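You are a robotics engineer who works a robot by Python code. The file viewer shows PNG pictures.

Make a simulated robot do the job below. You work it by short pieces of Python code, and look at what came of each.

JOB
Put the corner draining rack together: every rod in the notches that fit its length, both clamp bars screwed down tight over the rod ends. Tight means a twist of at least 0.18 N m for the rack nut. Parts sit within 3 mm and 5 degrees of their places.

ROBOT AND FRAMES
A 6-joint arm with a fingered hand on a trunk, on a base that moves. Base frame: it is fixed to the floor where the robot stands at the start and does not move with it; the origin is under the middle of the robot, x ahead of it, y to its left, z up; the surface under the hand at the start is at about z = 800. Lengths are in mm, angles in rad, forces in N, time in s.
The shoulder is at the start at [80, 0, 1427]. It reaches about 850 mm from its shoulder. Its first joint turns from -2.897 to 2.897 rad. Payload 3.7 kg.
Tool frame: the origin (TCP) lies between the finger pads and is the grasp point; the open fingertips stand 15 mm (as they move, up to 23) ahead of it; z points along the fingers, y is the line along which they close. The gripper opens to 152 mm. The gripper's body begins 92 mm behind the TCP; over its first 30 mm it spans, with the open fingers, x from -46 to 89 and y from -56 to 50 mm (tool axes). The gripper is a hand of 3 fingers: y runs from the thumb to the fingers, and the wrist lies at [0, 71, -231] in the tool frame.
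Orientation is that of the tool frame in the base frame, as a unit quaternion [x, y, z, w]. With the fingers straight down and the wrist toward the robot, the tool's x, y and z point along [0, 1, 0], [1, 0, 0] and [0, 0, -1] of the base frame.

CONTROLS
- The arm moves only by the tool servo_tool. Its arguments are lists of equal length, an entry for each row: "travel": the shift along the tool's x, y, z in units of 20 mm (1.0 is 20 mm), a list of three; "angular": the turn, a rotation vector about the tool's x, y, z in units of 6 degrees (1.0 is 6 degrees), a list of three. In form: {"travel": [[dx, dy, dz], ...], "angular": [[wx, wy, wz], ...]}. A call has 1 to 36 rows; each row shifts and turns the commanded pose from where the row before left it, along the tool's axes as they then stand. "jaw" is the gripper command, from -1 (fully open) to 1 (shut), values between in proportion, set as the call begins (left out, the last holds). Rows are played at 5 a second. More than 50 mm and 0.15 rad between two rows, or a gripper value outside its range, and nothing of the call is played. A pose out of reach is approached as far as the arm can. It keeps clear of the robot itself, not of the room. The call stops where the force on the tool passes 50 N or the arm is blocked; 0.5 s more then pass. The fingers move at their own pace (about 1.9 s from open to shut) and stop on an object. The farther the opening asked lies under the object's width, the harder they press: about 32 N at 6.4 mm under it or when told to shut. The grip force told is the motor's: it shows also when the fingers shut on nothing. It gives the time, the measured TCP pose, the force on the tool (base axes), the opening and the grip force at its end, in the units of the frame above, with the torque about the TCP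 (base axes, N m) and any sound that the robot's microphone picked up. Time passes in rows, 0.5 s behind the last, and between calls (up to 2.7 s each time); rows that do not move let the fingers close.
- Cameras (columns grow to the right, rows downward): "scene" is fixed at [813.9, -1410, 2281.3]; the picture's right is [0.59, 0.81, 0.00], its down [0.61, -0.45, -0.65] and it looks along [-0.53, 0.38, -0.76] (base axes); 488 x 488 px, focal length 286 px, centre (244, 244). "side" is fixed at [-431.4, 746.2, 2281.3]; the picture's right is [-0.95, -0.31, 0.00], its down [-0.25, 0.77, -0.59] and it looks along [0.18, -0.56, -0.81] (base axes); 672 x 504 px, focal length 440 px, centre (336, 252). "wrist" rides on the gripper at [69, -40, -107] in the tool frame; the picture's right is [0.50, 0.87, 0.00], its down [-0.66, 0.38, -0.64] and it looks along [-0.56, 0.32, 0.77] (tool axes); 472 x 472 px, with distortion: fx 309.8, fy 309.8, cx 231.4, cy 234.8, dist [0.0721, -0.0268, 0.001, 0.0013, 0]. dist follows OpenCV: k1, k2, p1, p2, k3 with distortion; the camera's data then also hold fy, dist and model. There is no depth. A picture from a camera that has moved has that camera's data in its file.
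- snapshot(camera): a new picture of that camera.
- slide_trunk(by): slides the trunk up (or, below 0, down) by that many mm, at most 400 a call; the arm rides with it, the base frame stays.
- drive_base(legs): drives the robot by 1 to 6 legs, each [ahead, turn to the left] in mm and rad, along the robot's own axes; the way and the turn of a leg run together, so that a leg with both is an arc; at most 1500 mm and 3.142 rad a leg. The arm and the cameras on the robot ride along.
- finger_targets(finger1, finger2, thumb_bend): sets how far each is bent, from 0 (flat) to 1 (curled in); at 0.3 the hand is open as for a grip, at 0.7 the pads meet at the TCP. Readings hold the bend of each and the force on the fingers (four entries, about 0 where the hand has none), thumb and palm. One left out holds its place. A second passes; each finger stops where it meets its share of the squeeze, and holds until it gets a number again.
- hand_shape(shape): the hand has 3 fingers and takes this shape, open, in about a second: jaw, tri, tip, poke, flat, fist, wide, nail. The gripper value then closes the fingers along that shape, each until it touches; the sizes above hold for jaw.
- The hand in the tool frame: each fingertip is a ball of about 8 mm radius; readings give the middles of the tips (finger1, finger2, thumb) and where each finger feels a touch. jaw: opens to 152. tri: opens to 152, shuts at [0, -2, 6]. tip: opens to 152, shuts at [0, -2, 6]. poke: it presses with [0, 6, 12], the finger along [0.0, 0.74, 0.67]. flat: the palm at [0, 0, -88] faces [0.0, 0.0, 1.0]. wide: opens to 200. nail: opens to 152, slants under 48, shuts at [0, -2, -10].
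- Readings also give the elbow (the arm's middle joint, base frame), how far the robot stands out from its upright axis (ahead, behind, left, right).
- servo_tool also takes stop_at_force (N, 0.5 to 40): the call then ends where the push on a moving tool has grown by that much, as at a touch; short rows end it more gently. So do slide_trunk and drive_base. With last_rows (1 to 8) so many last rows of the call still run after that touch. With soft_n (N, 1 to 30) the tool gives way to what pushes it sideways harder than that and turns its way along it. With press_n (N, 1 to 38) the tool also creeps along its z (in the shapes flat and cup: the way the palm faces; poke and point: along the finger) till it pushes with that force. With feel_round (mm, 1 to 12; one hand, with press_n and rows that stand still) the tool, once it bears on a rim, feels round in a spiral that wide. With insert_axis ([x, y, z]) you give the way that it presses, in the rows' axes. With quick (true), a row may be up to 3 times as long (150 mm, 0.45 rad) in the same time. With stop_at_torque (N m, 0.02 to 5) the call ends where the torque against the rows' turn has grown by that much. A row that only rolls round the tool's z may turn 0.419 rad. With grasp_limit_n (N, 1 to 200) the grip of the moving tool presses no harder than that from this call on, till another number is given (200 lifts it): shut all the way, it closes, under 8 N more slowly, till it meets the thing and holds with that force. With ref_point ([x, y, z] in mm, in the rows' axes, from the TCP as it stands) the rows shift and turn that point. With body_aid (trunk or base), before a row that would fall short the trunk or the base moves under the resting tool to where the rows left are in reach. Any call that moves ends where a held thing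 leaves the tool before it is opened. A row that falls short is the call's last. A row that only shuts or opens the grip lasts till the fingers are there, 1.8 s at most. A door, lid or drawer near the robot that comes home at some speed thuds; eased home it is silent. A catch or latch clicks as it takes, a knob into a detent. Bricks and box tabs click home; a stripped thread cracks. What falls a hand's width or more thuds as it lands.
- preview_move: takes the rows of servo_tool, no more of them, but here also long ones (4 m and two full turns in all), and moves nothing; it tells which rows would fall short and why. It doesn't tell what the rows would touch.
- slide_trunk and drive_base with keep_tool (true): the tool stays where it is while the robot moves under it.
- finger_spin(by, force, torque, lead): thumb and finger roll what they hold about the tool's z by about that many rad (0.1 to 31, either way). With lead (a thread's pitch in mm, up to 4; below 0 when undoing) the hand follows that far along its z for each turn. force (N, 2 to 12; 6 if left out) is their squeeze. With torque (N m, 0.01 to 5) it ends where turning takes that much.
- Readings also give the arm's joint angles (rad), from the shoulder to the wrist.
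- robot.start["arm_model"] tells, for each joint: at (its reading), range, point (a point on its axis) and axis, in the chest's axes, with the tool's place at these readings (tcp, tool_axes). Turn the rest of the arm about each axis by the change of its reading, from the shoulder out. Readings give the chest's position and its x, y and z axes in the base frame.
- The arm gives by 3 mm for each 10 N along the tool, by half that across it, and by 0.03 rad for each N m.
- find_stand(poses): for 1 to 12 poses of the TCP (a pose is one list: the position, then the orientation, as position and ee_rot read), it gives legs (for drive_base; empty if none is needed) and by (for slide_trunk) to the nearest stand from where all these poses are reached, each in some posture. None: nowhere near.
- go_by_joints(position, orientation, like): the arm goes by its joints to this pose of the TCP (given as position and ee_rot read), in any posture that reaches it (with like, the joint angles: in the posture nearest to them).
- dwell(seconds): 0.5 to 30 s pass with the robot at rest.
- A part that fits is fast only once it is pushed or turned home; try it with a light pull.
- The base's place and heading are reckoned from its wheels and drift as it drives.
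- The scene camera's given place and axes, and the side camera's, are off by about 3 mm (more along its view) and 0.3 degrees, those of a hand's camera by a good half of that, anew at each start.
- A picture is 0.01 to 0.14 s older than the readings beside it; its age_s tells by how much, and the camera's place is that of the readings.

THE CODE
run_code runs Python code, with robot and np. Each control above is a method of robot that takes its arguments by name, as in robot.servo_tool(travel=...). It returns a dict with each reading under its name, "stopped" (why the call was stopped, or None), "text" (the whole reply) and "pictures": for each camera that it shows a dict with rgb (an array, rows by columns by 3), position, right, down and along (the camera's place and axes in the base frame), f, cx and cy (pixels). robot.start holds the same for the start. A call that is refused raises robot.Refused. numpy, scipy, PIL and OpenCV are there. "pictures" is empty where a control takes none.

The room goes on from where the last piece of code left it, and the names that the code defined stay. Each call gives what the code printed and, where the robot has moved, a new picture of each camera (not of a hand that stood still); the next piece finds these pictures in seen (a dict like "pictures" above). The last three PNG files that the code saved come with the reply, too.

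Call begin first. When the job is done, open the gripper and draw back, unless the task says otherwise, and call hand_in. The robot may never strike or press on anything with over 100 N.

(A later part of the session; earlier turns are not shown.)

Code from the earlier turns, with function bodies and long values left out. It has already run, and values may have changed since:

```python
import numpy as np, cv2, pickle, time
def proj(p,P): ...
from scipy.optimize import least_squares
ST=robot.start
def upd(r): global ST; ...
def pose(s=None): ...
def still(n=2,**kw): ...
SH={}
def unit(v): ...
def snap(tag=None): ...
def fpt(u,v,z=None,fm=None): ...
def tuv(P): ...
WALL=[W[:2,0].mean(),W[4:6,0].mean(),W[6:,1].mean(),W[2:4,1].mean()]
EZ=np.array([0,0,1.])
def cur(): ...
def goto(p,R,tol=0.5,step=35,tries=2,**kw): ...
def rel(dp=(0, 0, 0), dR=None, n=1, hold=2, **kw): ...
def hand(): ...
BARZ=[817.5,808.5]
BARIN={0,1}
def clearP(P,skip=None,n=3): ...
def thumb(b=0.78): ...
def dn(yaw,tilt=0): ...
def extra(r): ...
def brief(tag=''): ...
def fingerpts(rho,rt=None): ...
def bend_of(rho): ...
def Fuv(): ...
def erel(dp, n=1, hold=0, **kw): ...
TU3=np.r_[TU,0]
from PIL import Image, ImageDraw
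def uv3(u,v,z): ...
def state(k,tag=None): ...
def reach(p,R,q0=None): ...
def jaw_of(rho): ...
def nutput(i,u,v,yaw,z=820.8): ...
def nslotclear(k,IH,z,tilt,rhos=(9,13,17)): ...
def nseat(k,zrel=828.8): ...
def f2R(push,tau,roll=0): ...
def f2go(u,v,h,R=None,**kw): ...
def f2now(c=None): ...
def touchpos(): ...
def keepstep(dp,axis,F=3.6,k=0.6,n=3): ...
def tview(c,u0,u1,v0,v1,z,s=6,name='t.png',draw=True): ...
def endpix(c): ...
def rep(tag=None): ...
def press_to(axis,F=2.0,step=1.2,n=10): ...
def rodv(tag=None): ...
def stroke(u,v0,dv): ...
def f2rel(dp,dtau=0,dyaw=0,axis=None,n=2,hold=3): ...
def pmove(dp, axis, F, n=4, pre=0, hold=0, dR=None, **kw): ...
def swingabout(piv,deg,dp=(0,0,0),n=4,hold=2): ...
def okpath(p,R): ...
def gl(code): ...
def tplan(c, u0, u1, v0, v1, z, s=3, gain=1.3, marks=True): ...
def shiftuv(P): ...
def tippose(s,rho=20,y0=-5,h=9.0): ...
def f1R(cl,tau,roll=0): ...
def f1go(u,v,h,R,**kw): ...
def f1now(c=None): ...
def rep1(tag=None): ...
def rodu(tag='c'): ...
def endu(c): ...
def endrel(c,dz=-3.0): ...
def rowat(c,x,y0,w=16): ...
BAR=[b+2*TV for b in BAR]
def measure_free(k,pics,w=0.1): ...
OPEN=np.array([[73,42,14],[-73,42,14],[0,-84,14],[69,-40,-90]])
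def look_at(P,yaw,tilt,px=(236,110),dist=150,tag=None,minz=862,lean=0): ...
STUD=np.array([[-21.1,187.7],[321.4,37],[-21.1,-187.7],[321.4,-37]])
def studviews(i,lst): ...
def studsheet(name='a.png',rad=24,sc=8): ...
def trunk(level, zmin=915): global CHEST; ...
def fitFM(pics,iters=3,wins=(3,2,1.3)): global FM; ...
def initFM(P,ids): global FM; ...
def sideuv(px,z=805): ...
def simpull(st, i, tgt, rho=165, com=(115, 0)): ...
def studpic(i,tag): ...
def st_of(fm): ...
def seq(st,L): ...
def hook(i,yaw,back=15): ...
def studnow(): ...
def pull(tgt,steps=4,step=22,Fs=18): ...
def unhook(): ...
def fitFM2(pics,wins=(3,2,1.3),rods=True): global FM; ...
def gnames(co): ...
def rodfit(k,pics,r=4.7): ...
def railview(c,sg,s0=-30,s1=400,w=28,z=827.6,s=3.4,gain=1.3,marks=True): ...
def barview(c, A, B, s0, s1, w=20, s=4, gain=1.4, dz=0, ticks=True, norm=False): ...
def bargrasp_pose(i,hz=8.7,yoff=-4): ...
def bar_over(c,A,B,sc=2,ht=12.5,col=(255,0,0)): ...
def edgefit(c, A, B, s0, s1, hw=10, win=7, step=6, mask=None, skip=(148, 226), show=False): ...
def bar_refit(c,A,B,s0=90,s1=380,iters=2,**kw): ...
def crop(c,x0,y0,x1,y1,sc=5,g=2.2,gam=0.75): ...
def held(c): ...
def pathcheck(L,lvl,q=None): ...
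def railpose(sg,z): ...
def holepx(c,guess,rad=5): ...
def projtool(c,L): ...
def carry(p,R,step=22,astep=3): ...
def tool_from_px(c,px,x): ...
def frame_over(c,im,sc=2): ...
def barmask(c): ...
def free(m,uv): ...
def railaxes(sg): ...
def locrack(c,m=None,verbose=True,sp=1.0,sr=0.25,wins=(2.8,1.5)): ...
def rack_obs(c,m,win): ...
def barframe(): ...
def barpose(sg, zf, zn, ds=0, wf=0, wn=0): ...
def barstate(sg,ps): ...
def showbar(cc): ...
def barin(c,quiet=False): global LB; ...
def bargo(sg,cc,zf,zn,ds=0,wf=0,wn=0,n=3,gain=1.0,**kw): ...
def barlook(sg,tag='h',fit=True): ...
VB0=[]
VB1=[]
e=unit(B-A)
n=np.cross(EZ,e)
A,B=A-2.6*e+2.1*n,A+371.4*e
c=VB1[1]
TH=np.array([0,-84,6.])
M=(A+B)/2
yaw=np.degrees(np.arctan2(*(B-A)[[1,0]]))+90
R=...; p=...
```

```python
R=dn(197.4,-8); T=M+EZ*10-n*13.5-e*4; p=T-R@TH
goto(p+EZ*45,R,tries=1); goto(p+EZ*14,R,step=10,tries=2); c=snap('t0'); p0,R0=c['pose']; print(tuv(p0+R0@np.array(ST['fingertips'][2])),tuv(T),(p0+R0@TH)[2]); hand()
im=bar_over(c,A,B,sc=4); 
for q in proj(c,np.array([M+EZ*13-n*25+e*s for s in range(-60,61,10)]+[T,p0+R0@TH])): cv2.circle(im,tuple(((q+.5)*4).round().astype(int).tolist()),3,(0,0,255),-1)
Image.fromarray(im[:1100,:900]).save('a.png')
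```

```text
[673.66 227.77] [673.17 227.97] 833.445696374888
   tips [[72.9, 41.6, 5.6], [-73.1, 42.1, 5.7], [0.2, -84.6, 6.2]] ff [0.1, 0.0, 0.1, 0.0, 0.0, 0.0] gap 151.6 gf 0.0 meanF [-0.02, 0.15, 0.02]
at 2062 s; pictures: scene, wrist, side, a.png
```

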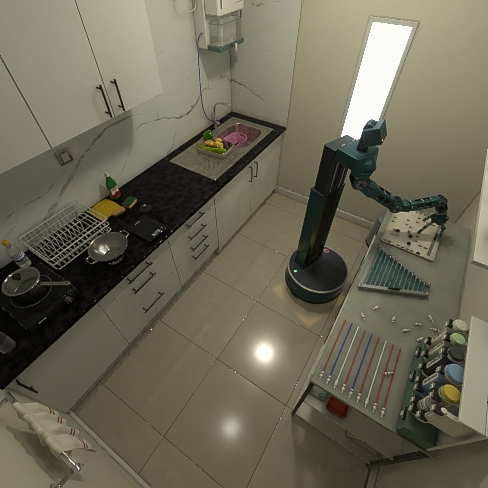

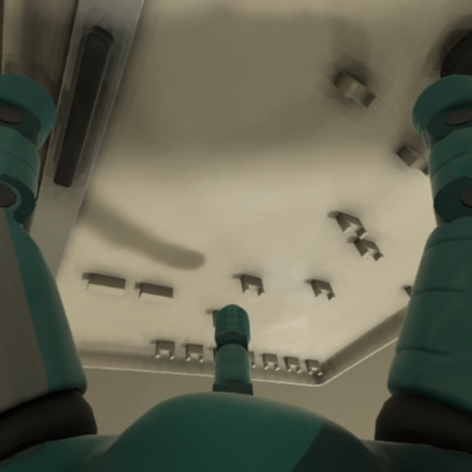

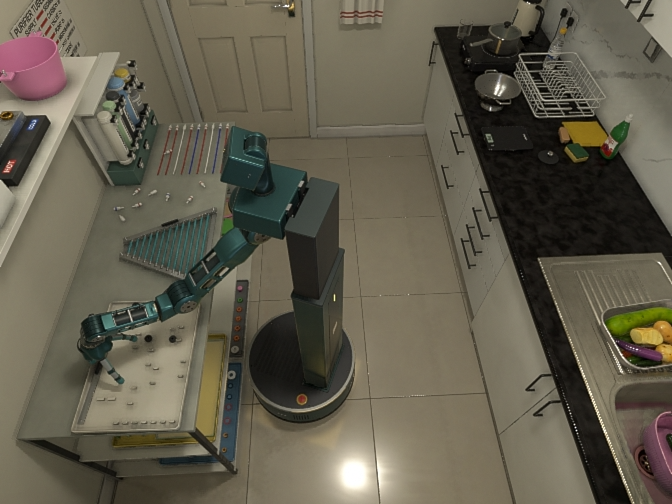

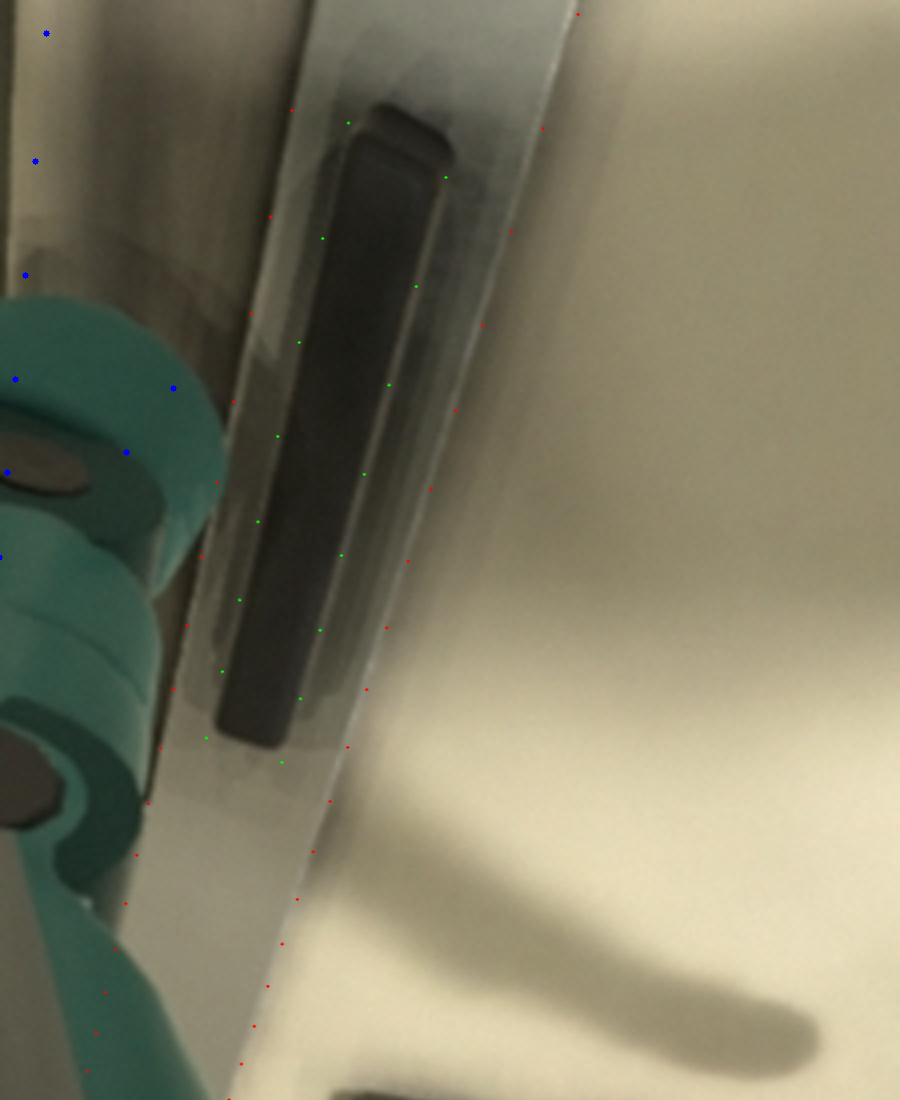

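```python
r=goto(p+n*1.3,R,step=3,tries=1,stop_at_force=2.5); p0,R0=cur(); print(tuv(p0+R0@TH),(p0+R0@TH)[2],Fuv(),r['stopped']); extra(r)
if (p0+R0@TH)[2]<821:
    for i in range(3):
        r=rel(n*4.5,n=2,hold=2); c=snap('t1'); p0,R0=c['pose']; print(tuv(p0+R0@TH),(p0+R0@TH)[2],Fuv())
        if Fuv()[0]>2.6: break
Image.fromarray(bar_over(c,A,B,sc=2)).save('a.png')
```

```text
[672.39 228.09] 819.5329182433646 [ 0.43 -0.09  0.39] None
  >> touch: [-, -, [-0.2, -76.9, 4.7]]
[667.77 228.03] 818.8711885733339 [0.55 0.07 0.  ]
  >> touch: [-, -, [0.2, -77.8, 5.4]]
[663.68 228.05] 820.0761252401256 [ 0.9  -0.21 -0.05]
  >> touch: [-, -, [0.0, -76.1, 6.3]]
[658.38 228.65] 819.0761678904411 [ 1.17 -0.19  0.1 ]
at 2067 s; pictures: scene, wrist, side, a.png
```

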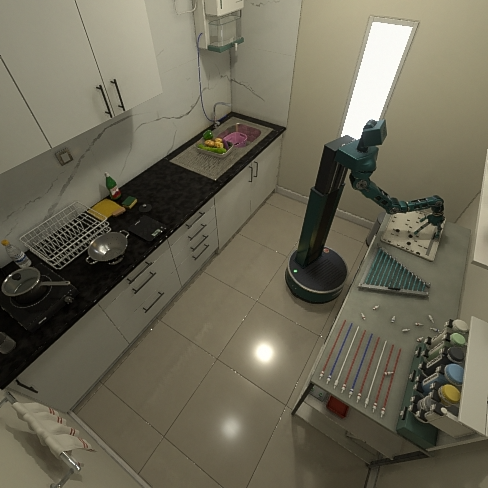

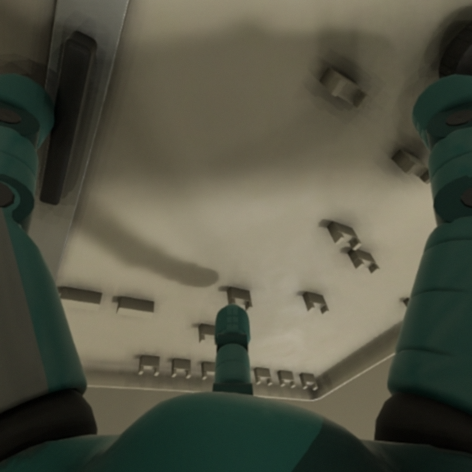

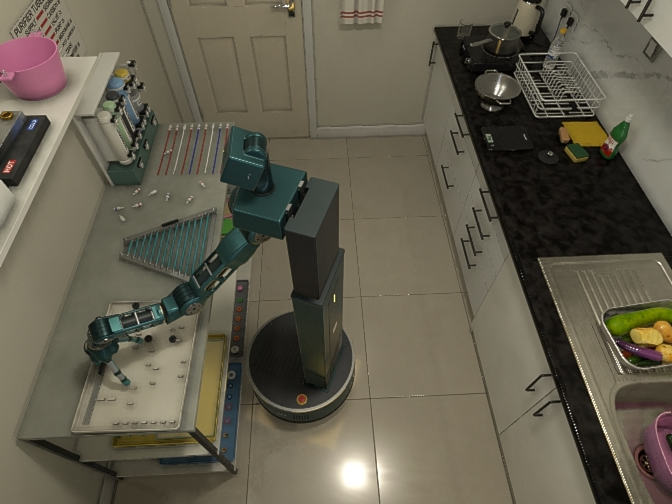

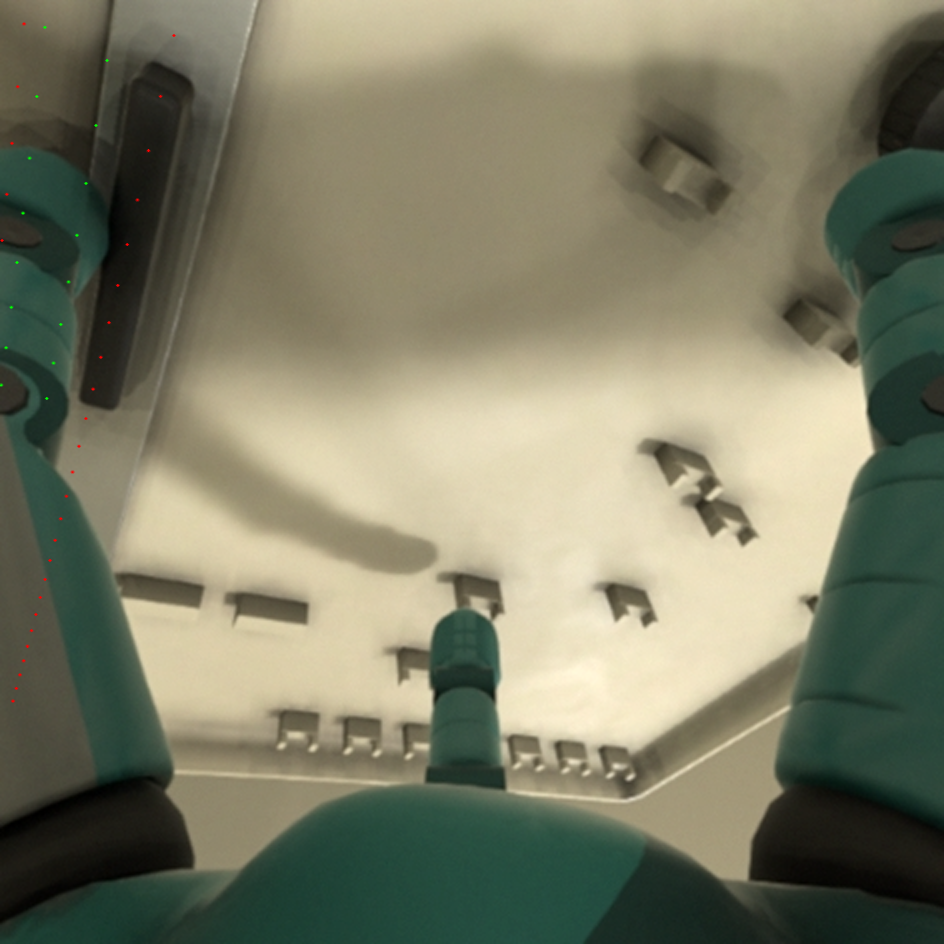

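```python
erel(-n*3,n=1,hold=1); erel(EZ*20,n=3,hold=0); erel(EZ*30,n=2,hold=1)
A,B=uv3(643.5,46,809),uv3(651.5,420,809); BAR[1]=np.array([B[:2],A[:2]])
p,R=bargrasp_pose(1,yoff=-2); goto(p+EZ*50,R,tries=1)
upd(robot.hand_shape(shape='tip')); still(7,jaw=jaw_of(25),grasp_limit_n=20); hand()
upd(robot.finger_targets(finger1=bend_of(25),finger2=bend_of(25),thumb_bend=bend_of(18))); hand()
goto(p+EZ*26,R,step=10,tries=1); c=snap('k0'); A,B=bar_refit(c,A,B,iters=3)
Image.fromarray(bar_over(c,A,B)).save('a.png'); Image.fromarray(barview(c,A,B,60,400,w=42,s=4)).save('b.png')
```

```text
tips [[21.0, 12.0, 6.1], [-21.3, 12.5, 6.1], [0.2, -25.7, 6.1]] ff [0.0, 0.0, 0.0, 0.0, 0.1, 0.0] gap 34.6 gf 0.1 meanF [-0.05, -0.05, 0.06]
   tips [[21.0, 12.0, 6.1], [-21.3, 12.5, 6.1], [0.3, -18.5, 6.4]] ff [0.1, 0.0, 0.1, 0.0, 0.0, 0.0] gap 21.7 gf 0.1 meanF [0.11, -0.06, 0.08]
bar fit [642.48  46.05] [657.25 419.85] half width 9.94 n 53 med res 0.24
at 2078 s; pictures: scene, wrist, side, a.png, b.png
```

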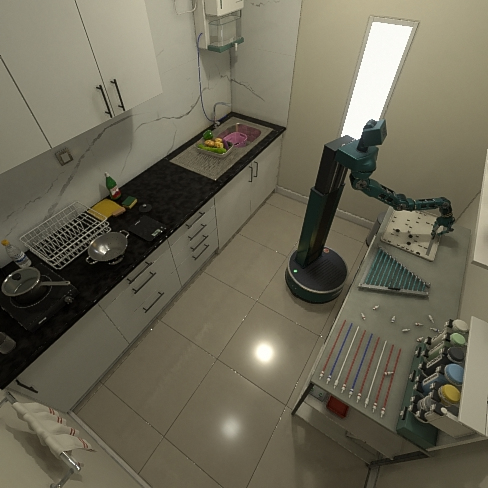

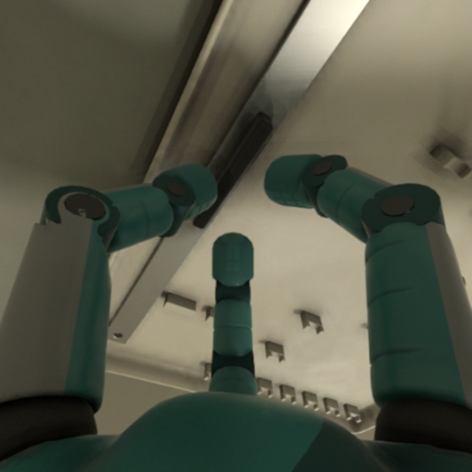

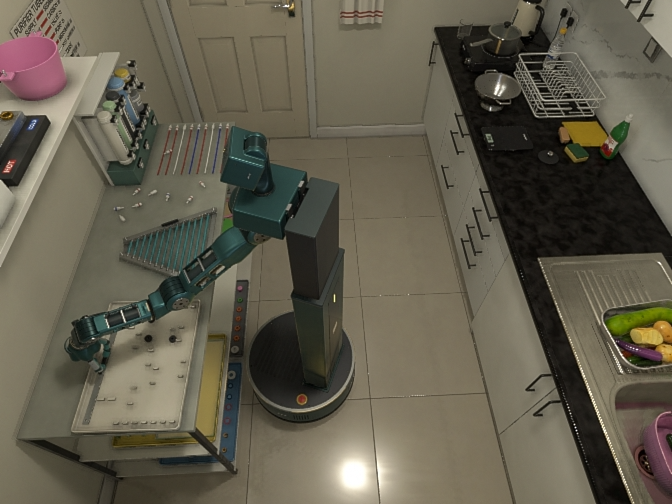

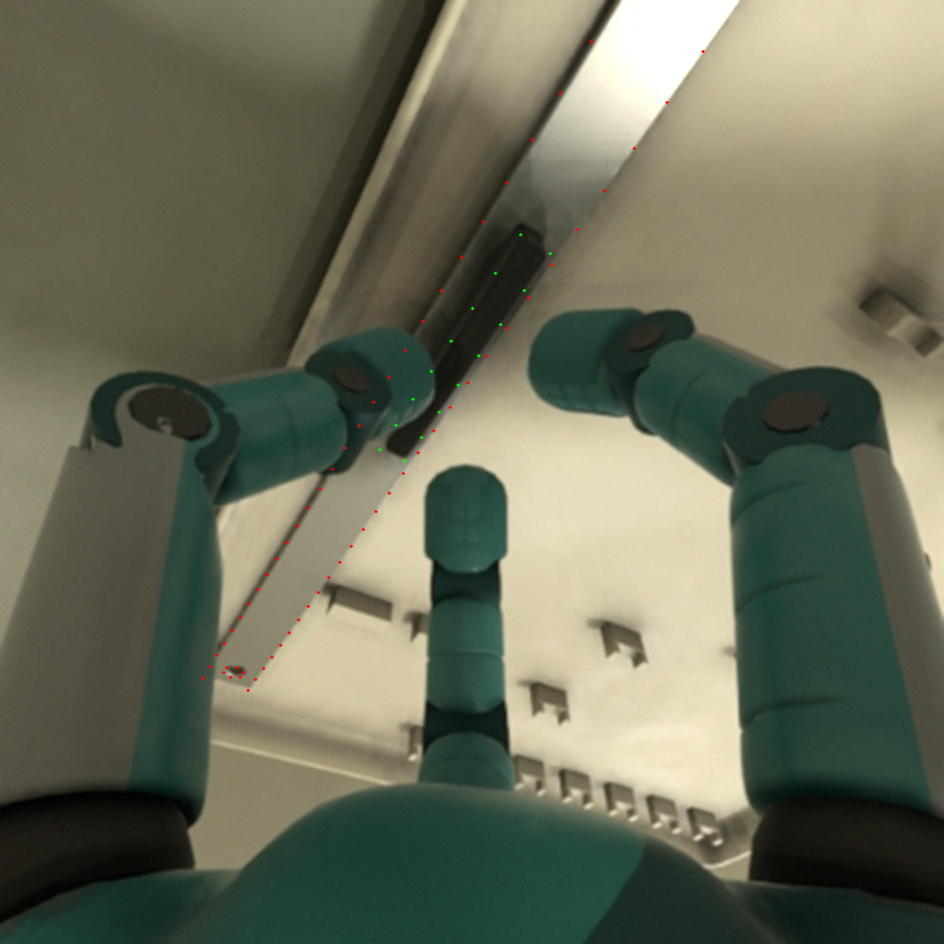

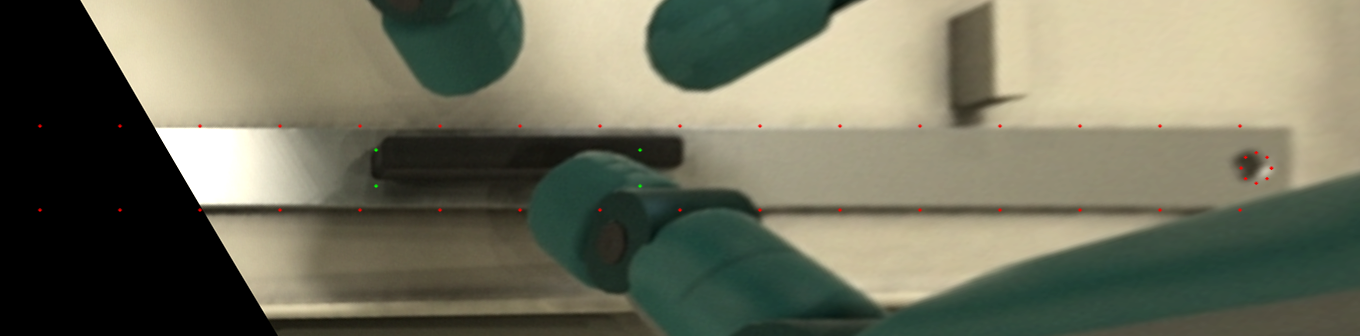

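```python
e=unit(B-A); n=np.cross(EZ,e); A=A+n*0.3; B=B+n*0.3; BAR[1]=np.array([B[:2],A[:2]])
upd(robot.finger_targets(finger1=bend_of(27),finger2=bend_of(27),thumb_bend=bend_of(14.5))); hand()
p,R=bargrasp_pose(1,hz=10.3,yoff=0)
goto(p+EZ*14,R,step=6,tries=2); c=snap('k1'); A,B=bar_refit(c,A,B); p0,R0=c['pose']; print('TCP z',p0[2],'holes in tool',(np.array([A,B])-p0)@R0)
r=rel(p-p0,n=5,hold=2,stop_at_force=2.5); hand()
c=snap('k2'); A,B=bar_refit(c,A,B); p0,R0=c['pose']; print('TCP z',p0[2],'holes in tool',(np.array([A,B])-p0)@R0)
Image.fromarray(bar_over(c,A,B)).save('a.png')
```

```text
tips [[23.3, 14.1, 6.5], [-22.5, 13.7, 5.7], [-0.5, -14.3, 6.1]] ff [0.0, 0.1, 0.0, 0.0, 0.0, 0.1] gap 20.8 gf 0.1 meanF [-0.02, -0.14, 0.13]
bar fit [642.18  46.07] [657.05 419.85] half width 10.02 n 58 med res 0.18
TCP z 840.0127975869308 holes in tool [[ 186.84   -0.27   31.29]
 [-187.24   -0.93   30.73]]
   tips [[24.3, 13.4, 5.5], [-22.5, 13.7, 5.7], [-0.5, -14.3, 6.1]] ff [0.1, 0.0, 0.1, 0.0, 0.1, 0.0] gap 21.2 gf 0.2 meanF [-0.49, -0.29, -0.25]
bar fit [642.46  46.05] [656.83 419.86] half width 10.02 n 57 med res 0.14
TCP z 825.8604825681251 holes in tool [[ 187.86    0.44   17.16]
 [-186.23   -0.21   16.57]]
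at 2082 s; pictures: scene, wrist, side, a.png
```

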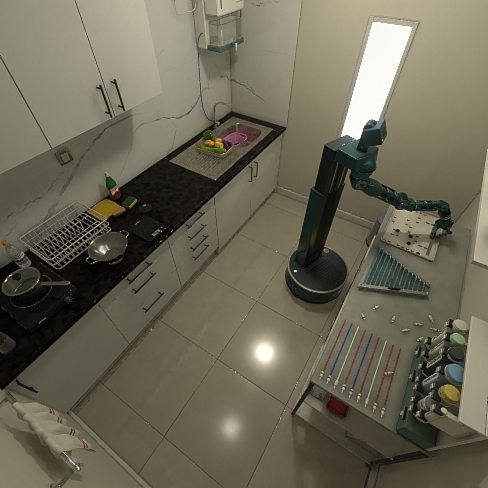

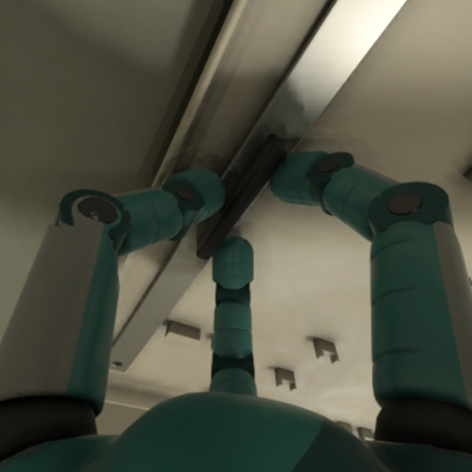

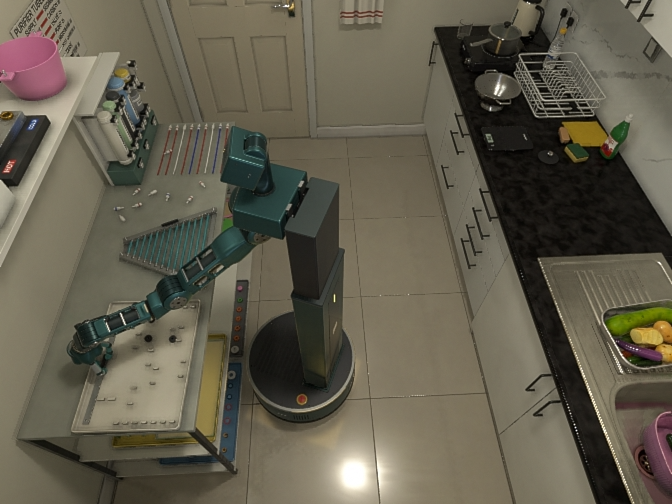

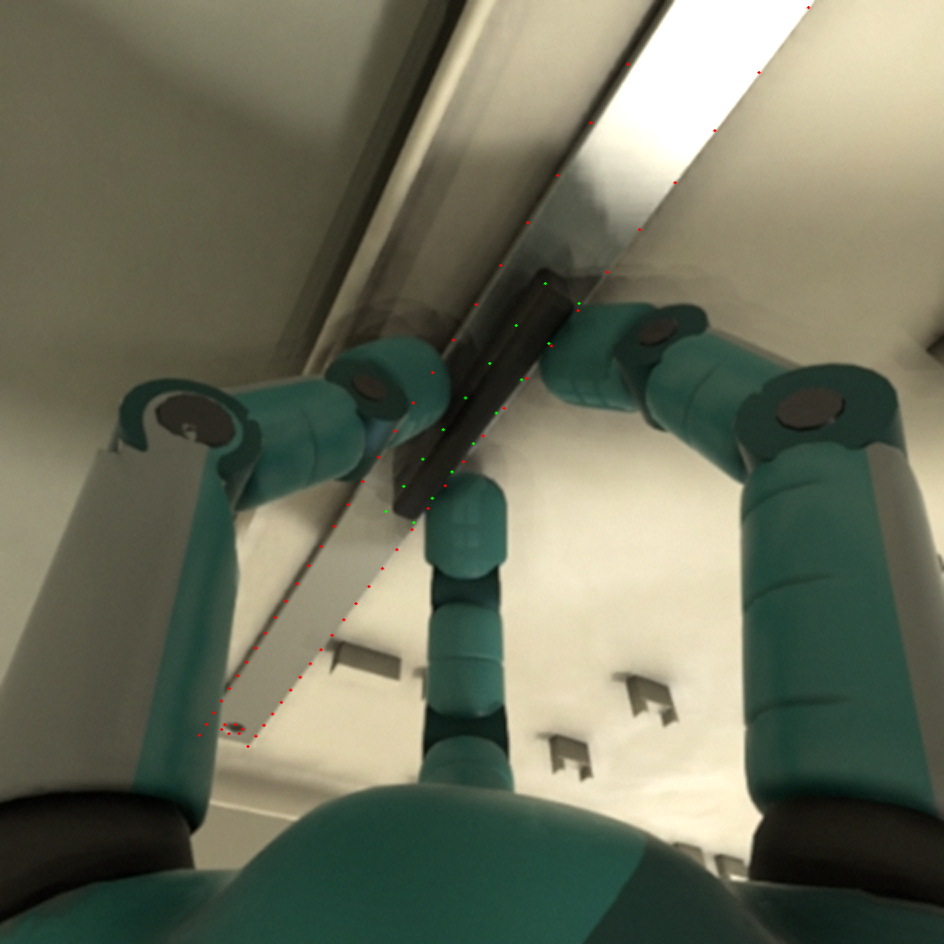

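```python
rel(-R0[:,1]*1.8-EZ*0.6,n=2,hold=2); hand(); c=snap('k3'); A,B=bar_refit(c,A,B); p0,R0=c['pose']; print('TCP z',p0[2],'holes in tool',(np.array([A,B])-p0)@R0)
for i in range(3):
    thumb(0.76); hand()
    if ST['finger forces'][4]>6: break
c=snap('k4'); A,B=bar_refit(c,A,B); p0,R0=c['pose']; LB=(np.array([A,B])-p0)@R0; print('TCP z',p0[2],'holes in tool',LB)
Image.fromarray(bar_over(c,A,B)).save('a.png'); Image.fromarray(np.hstack([crop(SH[t],170,110,330,290,4) for t in ('k3','k4')])).save('b.png')
```

```text
>> touch: [[24.6, 6.2, 5.4], -, -]
   tips [[24.3, 13.4, 5.5], [-23.7, 13.9, 6.4], [-0.5, -14.3, 6.1]] ff [0.4, 0.3, 0.0, 0.0, 0.0, 0.1] gap 21.0 gf 0.3 meanF [-0.56, -0.41, -0.15]
bar fit [643.41  46.02] [658.26 419.81] half width 10.01 n 60 med res 0.17
TCP z 824.2748735767417 holes in tool [[ 187.38    0.67   15.7 ]
 [-186.71    0.05   14.86]]
  >> touch: [[25.0, 7.6, 6.5], [-24.5, 7.5, 7.5], [-0.4, 0.1, 4.2]]
   tips [[25.4, 13.5, 6.1], [-25.2, 13.1, 7.0], [-0.2, -5.2, 4.6]] ff [5.5, 7.6, 0.0, 0.1, 13.1, 0.1] gap 16.7 gf 13.1 meanF [0.43, 0.2, 0.38]
bar fit [642.12  46.07] [655.33 419.92] half width 10.16 n 50 med res 0.09
TCP z 825.410757222657 holes in tool [[ 188.07    2.37   16.38]
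 [-186.02    2.88   16.45]]
at 2084 s; pictures: scene, wrist, side, a.png, b.png
```

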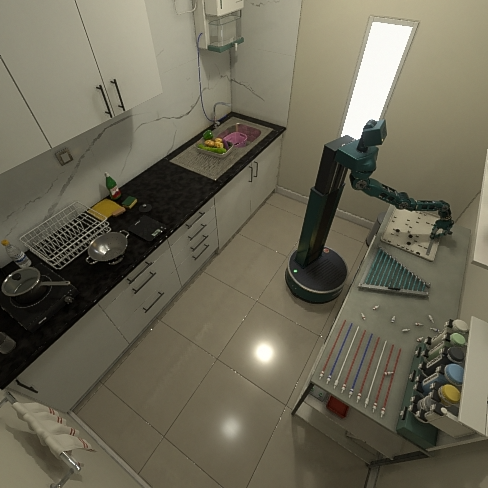

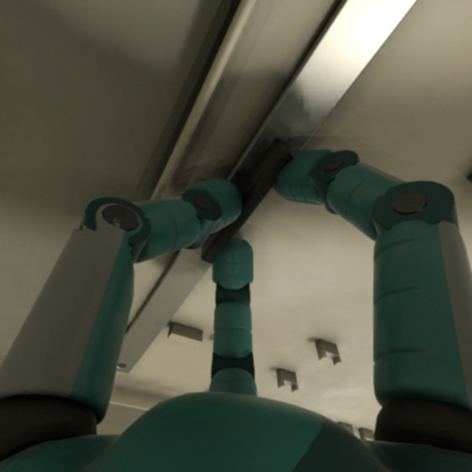

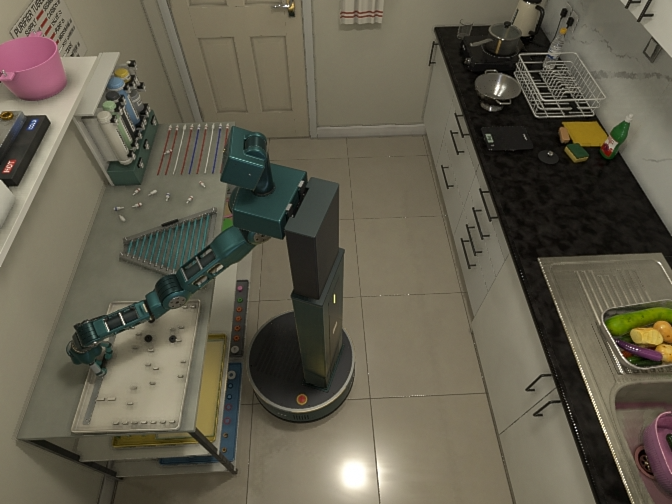

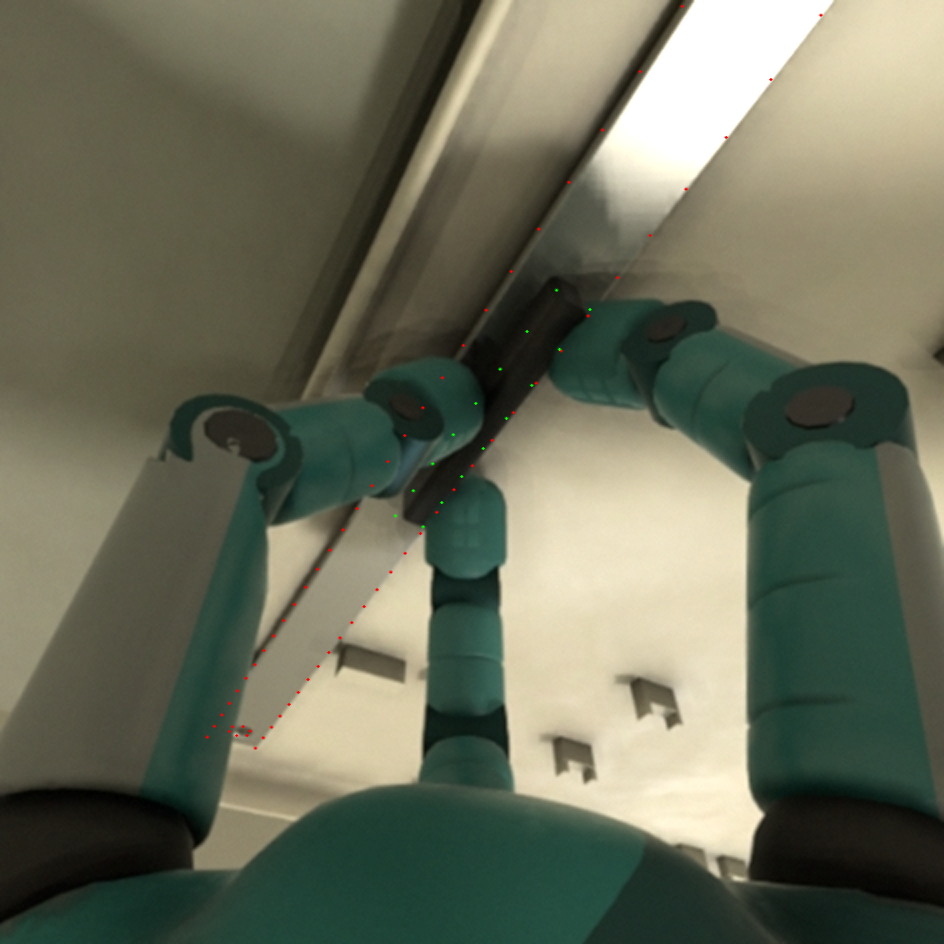

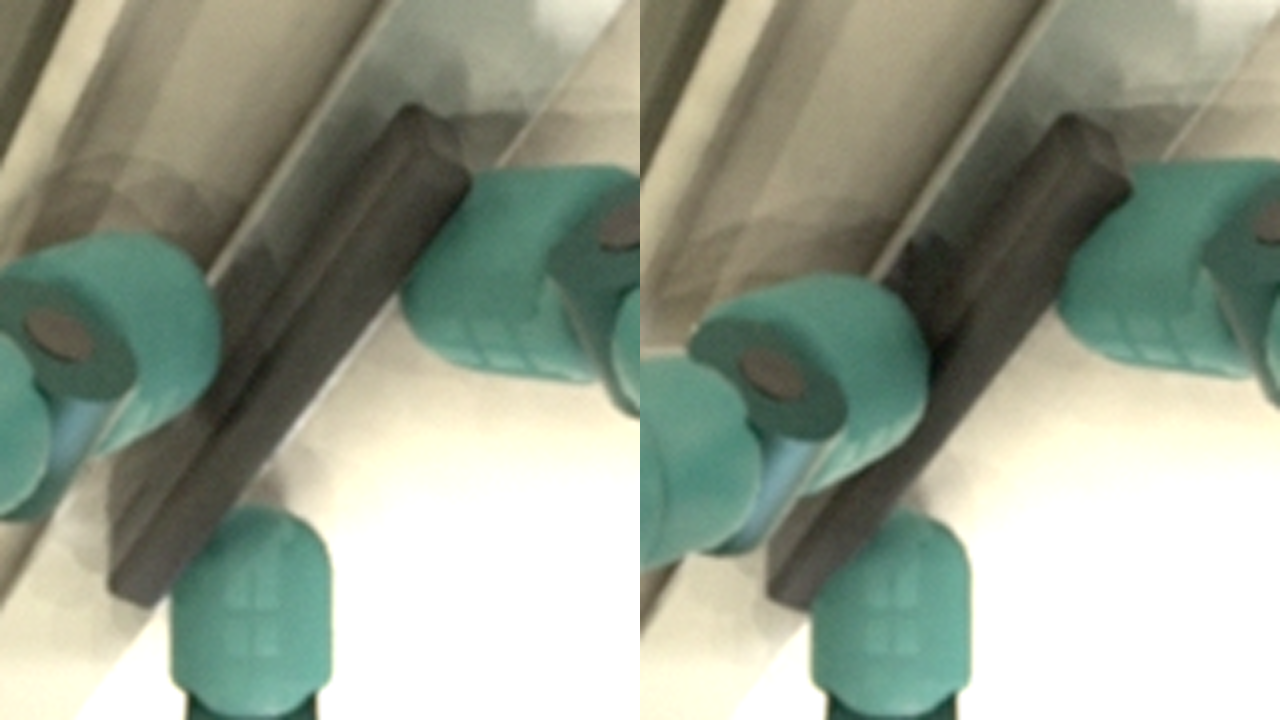

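```python
rel(EZ*8+TU3*1,n=3,hold=3); hand(); c1=snap('k5')
if ST['finger forces'][4]>6:
    rel(EZ*45,n=6,hold=5); hand(); brief(); c2=snap('k6')
    Image.fromarray(np.hstack([crop(SH[t],100,335,160,385,6,g=1.2,gam=1) for t in ('k3','k4','k5','k6')])).save('a.png')
    for t in ('k3','k4','k5','k6'): print(t,holepx(SH[t],(121,363),6))
    Image.fromarray(bar_over(c2,*held(c2),sc=5)[0:950,900:2100]).save('b.png')
```

```text
>> touch: [[25.2, 8.1, 5.7], [-25.0, 7.7, 7.4], [-0.7, -0.3, 5.6]]
   tips [[24.7, 13.5, 7.2], [-24.8, 13.6, 9.2], [-0.2, -5.2, 4.6]] ff [6.2, 6.1, 0.0, 0.1, 12.4, 0.1] gap 16.5 gf 12.5 meanF [0.21, -0.14, -2.67]
  >> touch: [[24.5, 7.8, 5.9], [-24.8, 7.5, 6.5], [0.1, 0.1, 5.1]]
   tips [[24.7, 13.5, 7.2], [-24.8, 13.6, 9.2], [-0.2, -5.2, 4.6]] ff [6.3, 6.3, 0.0, 0.0, 12.3, 0.1] gap 16.5 gf 12.4 meanF [-0.05, -0.03, -2.52]
 t2087 p [524.7 455.8 877.4] yaw 199.1 tilt 0.2 F [0.1, -0.3, -2.0] T [-0.01, -0.04, 0.0] gap 16.5 gf 12.4 q [-0.85  1.03  0.    0.77 -0.35 -1.19 -2.6 ] 
k3 [117.96 364.96]
k4 [121.47 365.05]
k5 [121.41 361.08]
k6 [121.42 361.16]
at 2087 s; pictures: scene, wrist, side, a.png, b.png
```

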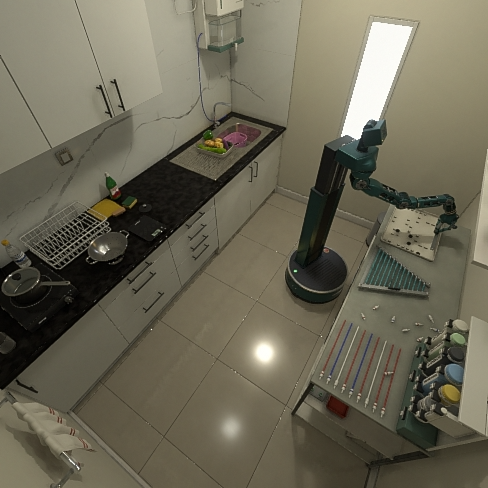

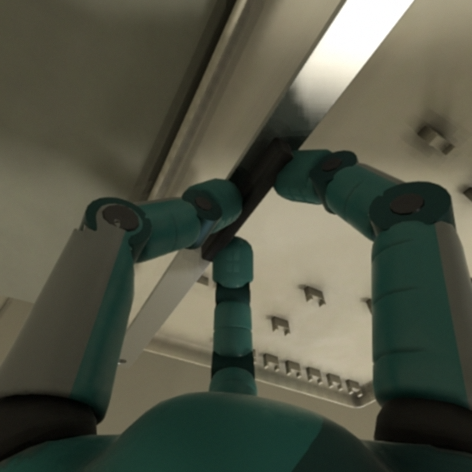

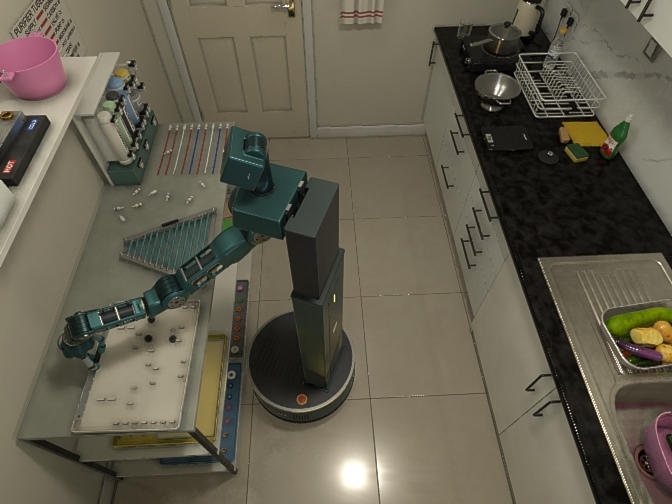

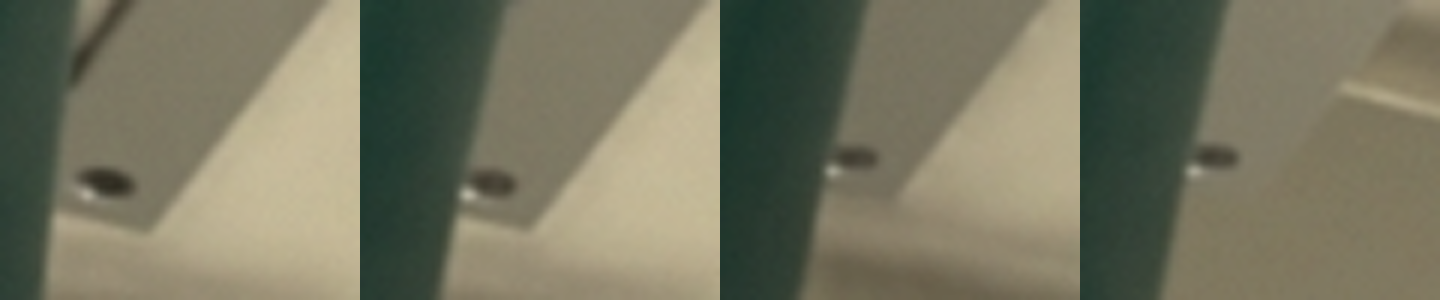

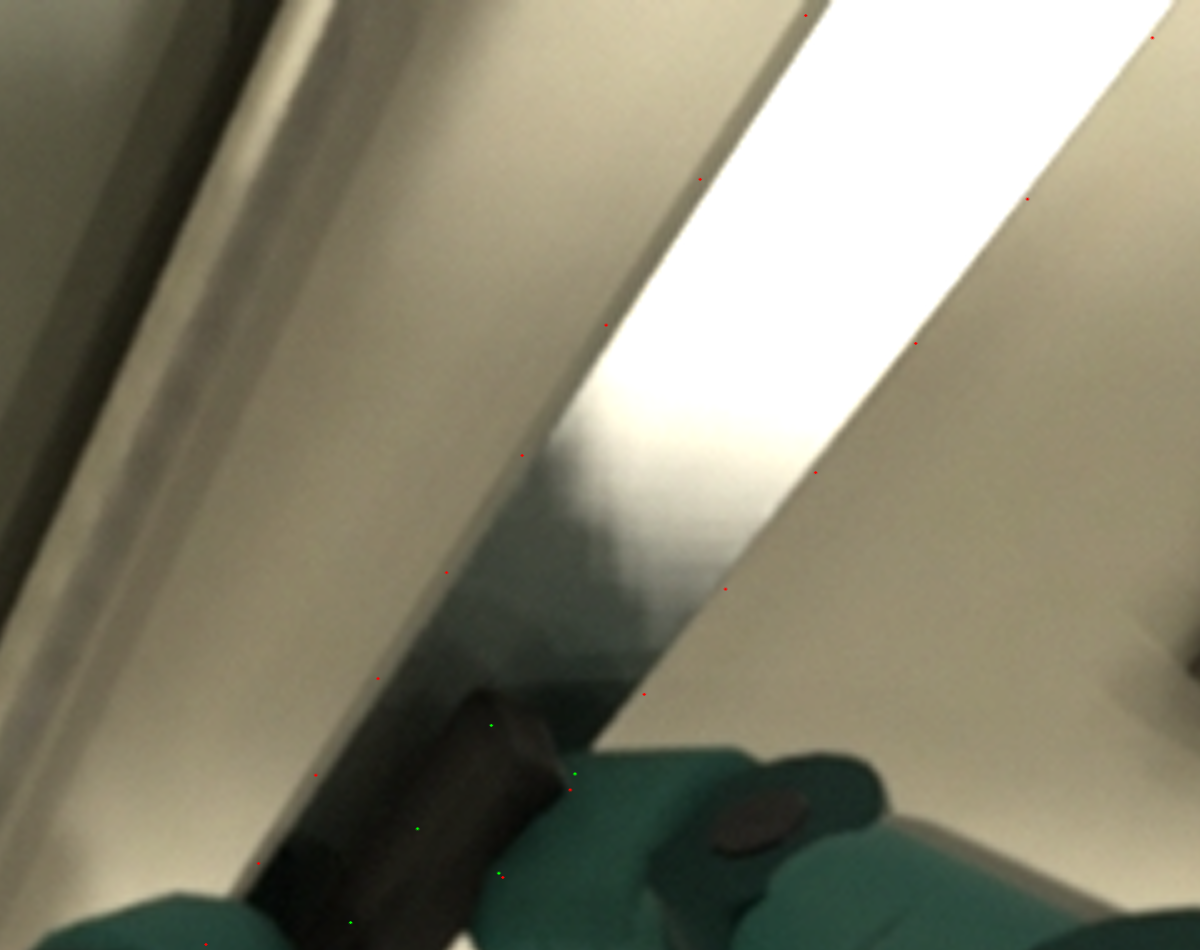

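```python
LB0=np.array([[187.9,2.0,13.55],[-186.1,1.45,19.65]])
def nearedges(c,L):
    p,R=c['pose']; Eo=edgefit(c,*(L@R.T+p),100,126,win=2.5,step=2); return [np.median(Eo[Eo[:,2]==s,1]).round(2) for s in (1,-1)],len(Eo)
for t in ('g11','g12','k5','k6'): print(t,nearedges(SH[t],LB0),holepx(SH[t],(121,361),4))
for t,px in (('g12',(276.5,133.9)),('k6',(276.5,136.7))):
    r=least_squares(lambda a:projtool(SH[t],[a[0],a[1],16.0])-np.array(px),[35,-2]); print('handle corner',t,r.x)
Image.fromarray(np.hstack([crop(SH[t],255,120,315,180,11,g=3.5) for t in ('g12','k6')])).save('a.png')
pL,RL=railpose(1,900)
q=pathcheck([(uv3(640,200,900),dn(195,0)),(uv3(570,40,900),dn(160,0))],-70)
q=pathcheck([(uv3(570,40,1000),dn(160,0)),(uv3(560,0,940),dn(150,0)),(uv3(540,-80,910),dn(120,0)),(pL,RL),(pL-EZ*55,dn(87.3,-4))],100,q)
q=pathcheck([(pL,RL),(pL-EZ*20,dn(87.3,-4)),(pL-EZ*55,dn(87.3,-4))],80,q)
```

```text
g11 ([np.float64(9.3), np.float64(-9.3)], 19) [120.58 360.53]
g12 ([np.float64(9.3), np.float64(-9.3)], 19) [120.57 360.52]
k5 ([np.float64(9.8), np.float64(-10.4)], 19) [121.75 360.84]
k6 ([np.float64(9.8), np.float64(-8.6)], 19) [121.84 360.68]
handle corner g12 [35.73 -0.2 ]
handle corner k6 [34.76  0.5 ]
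  lvl -70 [640. 200.] 900 195 err 0.0 [-0.82  0.94  0.    1.05 -0.35 -1.39 -2.63]
  lvl -70 [570.  40.] 900 160 err 0.0 [-0.63  0.67  0.    1.63 -0.58 -1.82 -2.45]
  lvl 100 [570.  40.] 1000 160 err 0.0 [-0.63  0.57  0.    1.53 -0.56 -1.64 -2.34]
  lvl 100 [560.  -0.] 940 150 err 0.0 [-0.56  0.49  0.    1.43 -0.6  -1.55 -2.16]
  lvl 100 [540. -80.] 910 120 err 0.0 [-0.41  0.49  0.    1.31 -0.7  -1.68 -1.8 ]
  lvl 100 [ 514. -150.] 900 87 err 0.0 [-0.25  0.55  0.    1.17 -0.7  -1.88 -1.44]
  lvl 100 [ 514. -150.] 845 87 err 0.0 [-0.22  0.55  0.    0.99 -0.61 -1.69 -1.33]
  lvl 80 [ 514. -150.] 900 87 err 0.0 [-0.25  0.55  0.    1.24 -0.72 -1.93 -1.49]
  lvl 80 [ 514. -150.] 880 87 err 0.0 [-0.22  0.53  0.    1.22 -0.64 -1.87 -1.46]
  lvl 80 [ 514. -150.] 845 87 err 0.0 [-0.22  0.54  0.    1.08 -0.62 -1.76 -1.38]
at 2087 s; pictures: a.png
```

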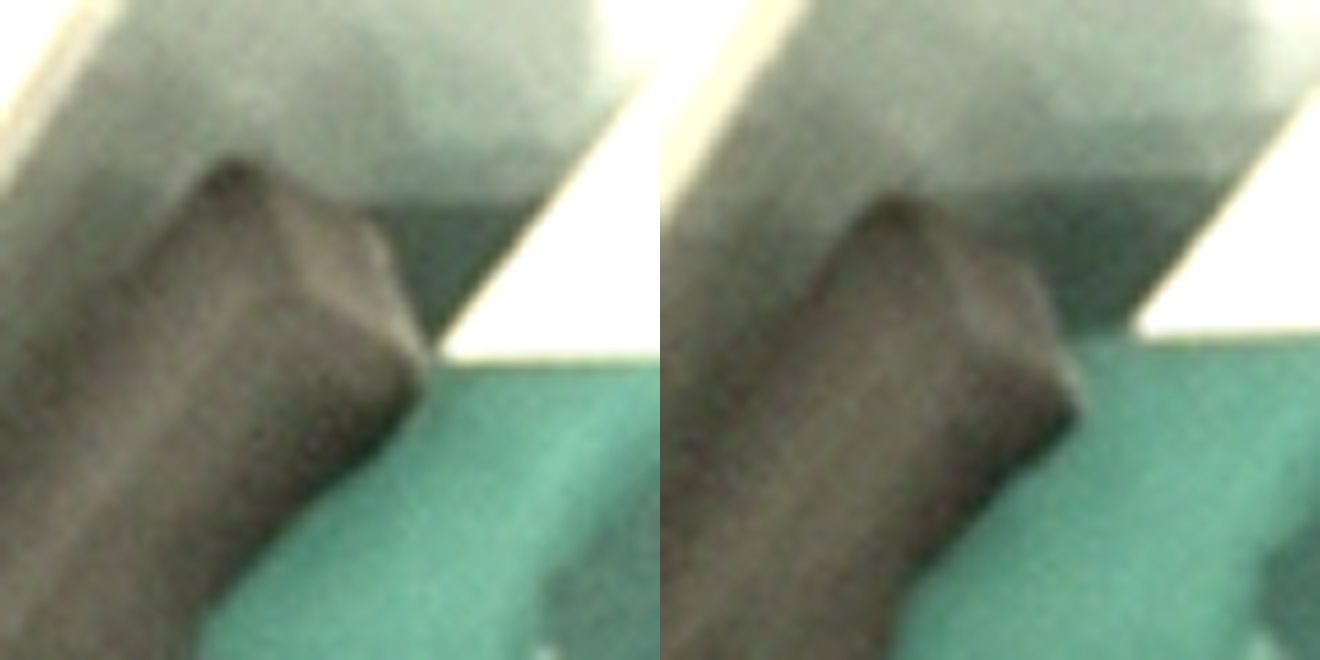

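```python
LB=np.array([[187.2,2.5,13.5],[-186.8,2.45,19.7]]); LBM=LB.mean(0); ROLL=4.5; HB=projtool(SH['k6'],LB[1])-holepx(SH['k6'],(121.5,361),4); print(HB)
p,R=pose(); carry([p[0],p[1],900],R)
carry(uv3(570,40,905),dn(160,0)); hand()
trunk(100); hand(); barin(snap('k7'))
carry(uv3(540,-80,925),dn(120,0)); hand(); brief()
pL,RL=railpose(1,905); carry(pL,RL); hand(); brief()
c=snap('h0'); barin(c); cc=locrack(c); barstate(1,cc['pose']); showbar(cc)
```

```text
[-2.14  0.87]
  >> touch: [[24.9, 7.9, 6.2], [-25.3, 8.1, 7.2], [0.4, -0.2, 5.3]]
  >> touch: [[24.8, 8.1, 6.1], [-24.7, 8.5, 7.0], [0.2, 0.6, 5.3]]
   tips [[24.7, 13.5, 7.2], [-24.8, 13.6, 9.2], [-0.2, -5.2, 4.6]] ff [6.2, 6.2, 0.1, 0.0, 12.2, 0.0] gap 16.5 gf 12.4 meanF [0.14, -0.17, -2.36]
trunk [0.5, 0.6, 1397.6] [-759.0, 81.0] tool z 1083.7
   tips [[24.7, 13.5, 7.2], [-24.8, 13.6, 9.2], [-0.2, -5.2, 4.6]] ff [6.3, 6.1, 0.0, 0.0, 12.2, 0.0] gap 16.5 gf 12.7 meanF [-0.08, 0.25, -1.94]
  far hole in hand [-186.8     2.75   20.  ]
  >> touch: [[25.1, 8.3, 5.9], [-24.7, 7.8, 7.2], [-0.2, 0.9, 5.6]]
   tips [[24.7, 13.5, 7.2], [-24.8, 13.6, 9.2], [-0.2, -5.2, 4.6]] ff [6.4, 6.0, 0.1, 0.0, 12.2, 0.0] gap 16.5 gf 12.7 meanF [0.01, -0.22, -2.29]
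 t2102 p [531.8 119.8 926.4] yaw 119.7 tilt 0.2 F [0.0, -1.1, -2.4] T [0.02, -0.01, 0.01] gap 16.5 gf 12.7 q [-0.41  0.5   0.    1.36 -0.7  -1.72 -1.84] 
  >> touch: [[25.0, 7.9, 6.7], [-25.7, 8.8, 7.4], [1.3, 1.4, 5.3]]
   tips [[24.7, 13.5, 7.2], [-24.8, 13.6, 9.2], [-0.2, -5.2, 4.6]] ff [6.3, 6.1, 0.0, 0.0, 12.3, 0.0] gap 16.5 gf 12.0 meanF [0.11, -0.02, -2.4]
 t2106 p [533.5  46.8 904.2] yaw 87.9 tilt 0.2 F [-0.4, -0.9, -2.5] T [-0.02, 0.0, 0.01] gap 16.5 gf 12.0 q [-0.25  0.55  0.    1.18 -0.7  -1.89 -1.46] 
  far hole in hand [-186.8     2.94   20.78]
  loc lines 4 edges 0 dp(tool) [-0.2   0.08 -0.15] [-0.01 -0.03 -0.  ] rms l 0.14 e 0.00
  near s,w,z [  1.    -0.22 889.31] far [  0.76   4.25 879.78] F [0.11, -0.02, -2.4] Ttool [ 0.02 -0.   -0.01]
at 2106 s; pictures: scene, wrist, side, a.png
```

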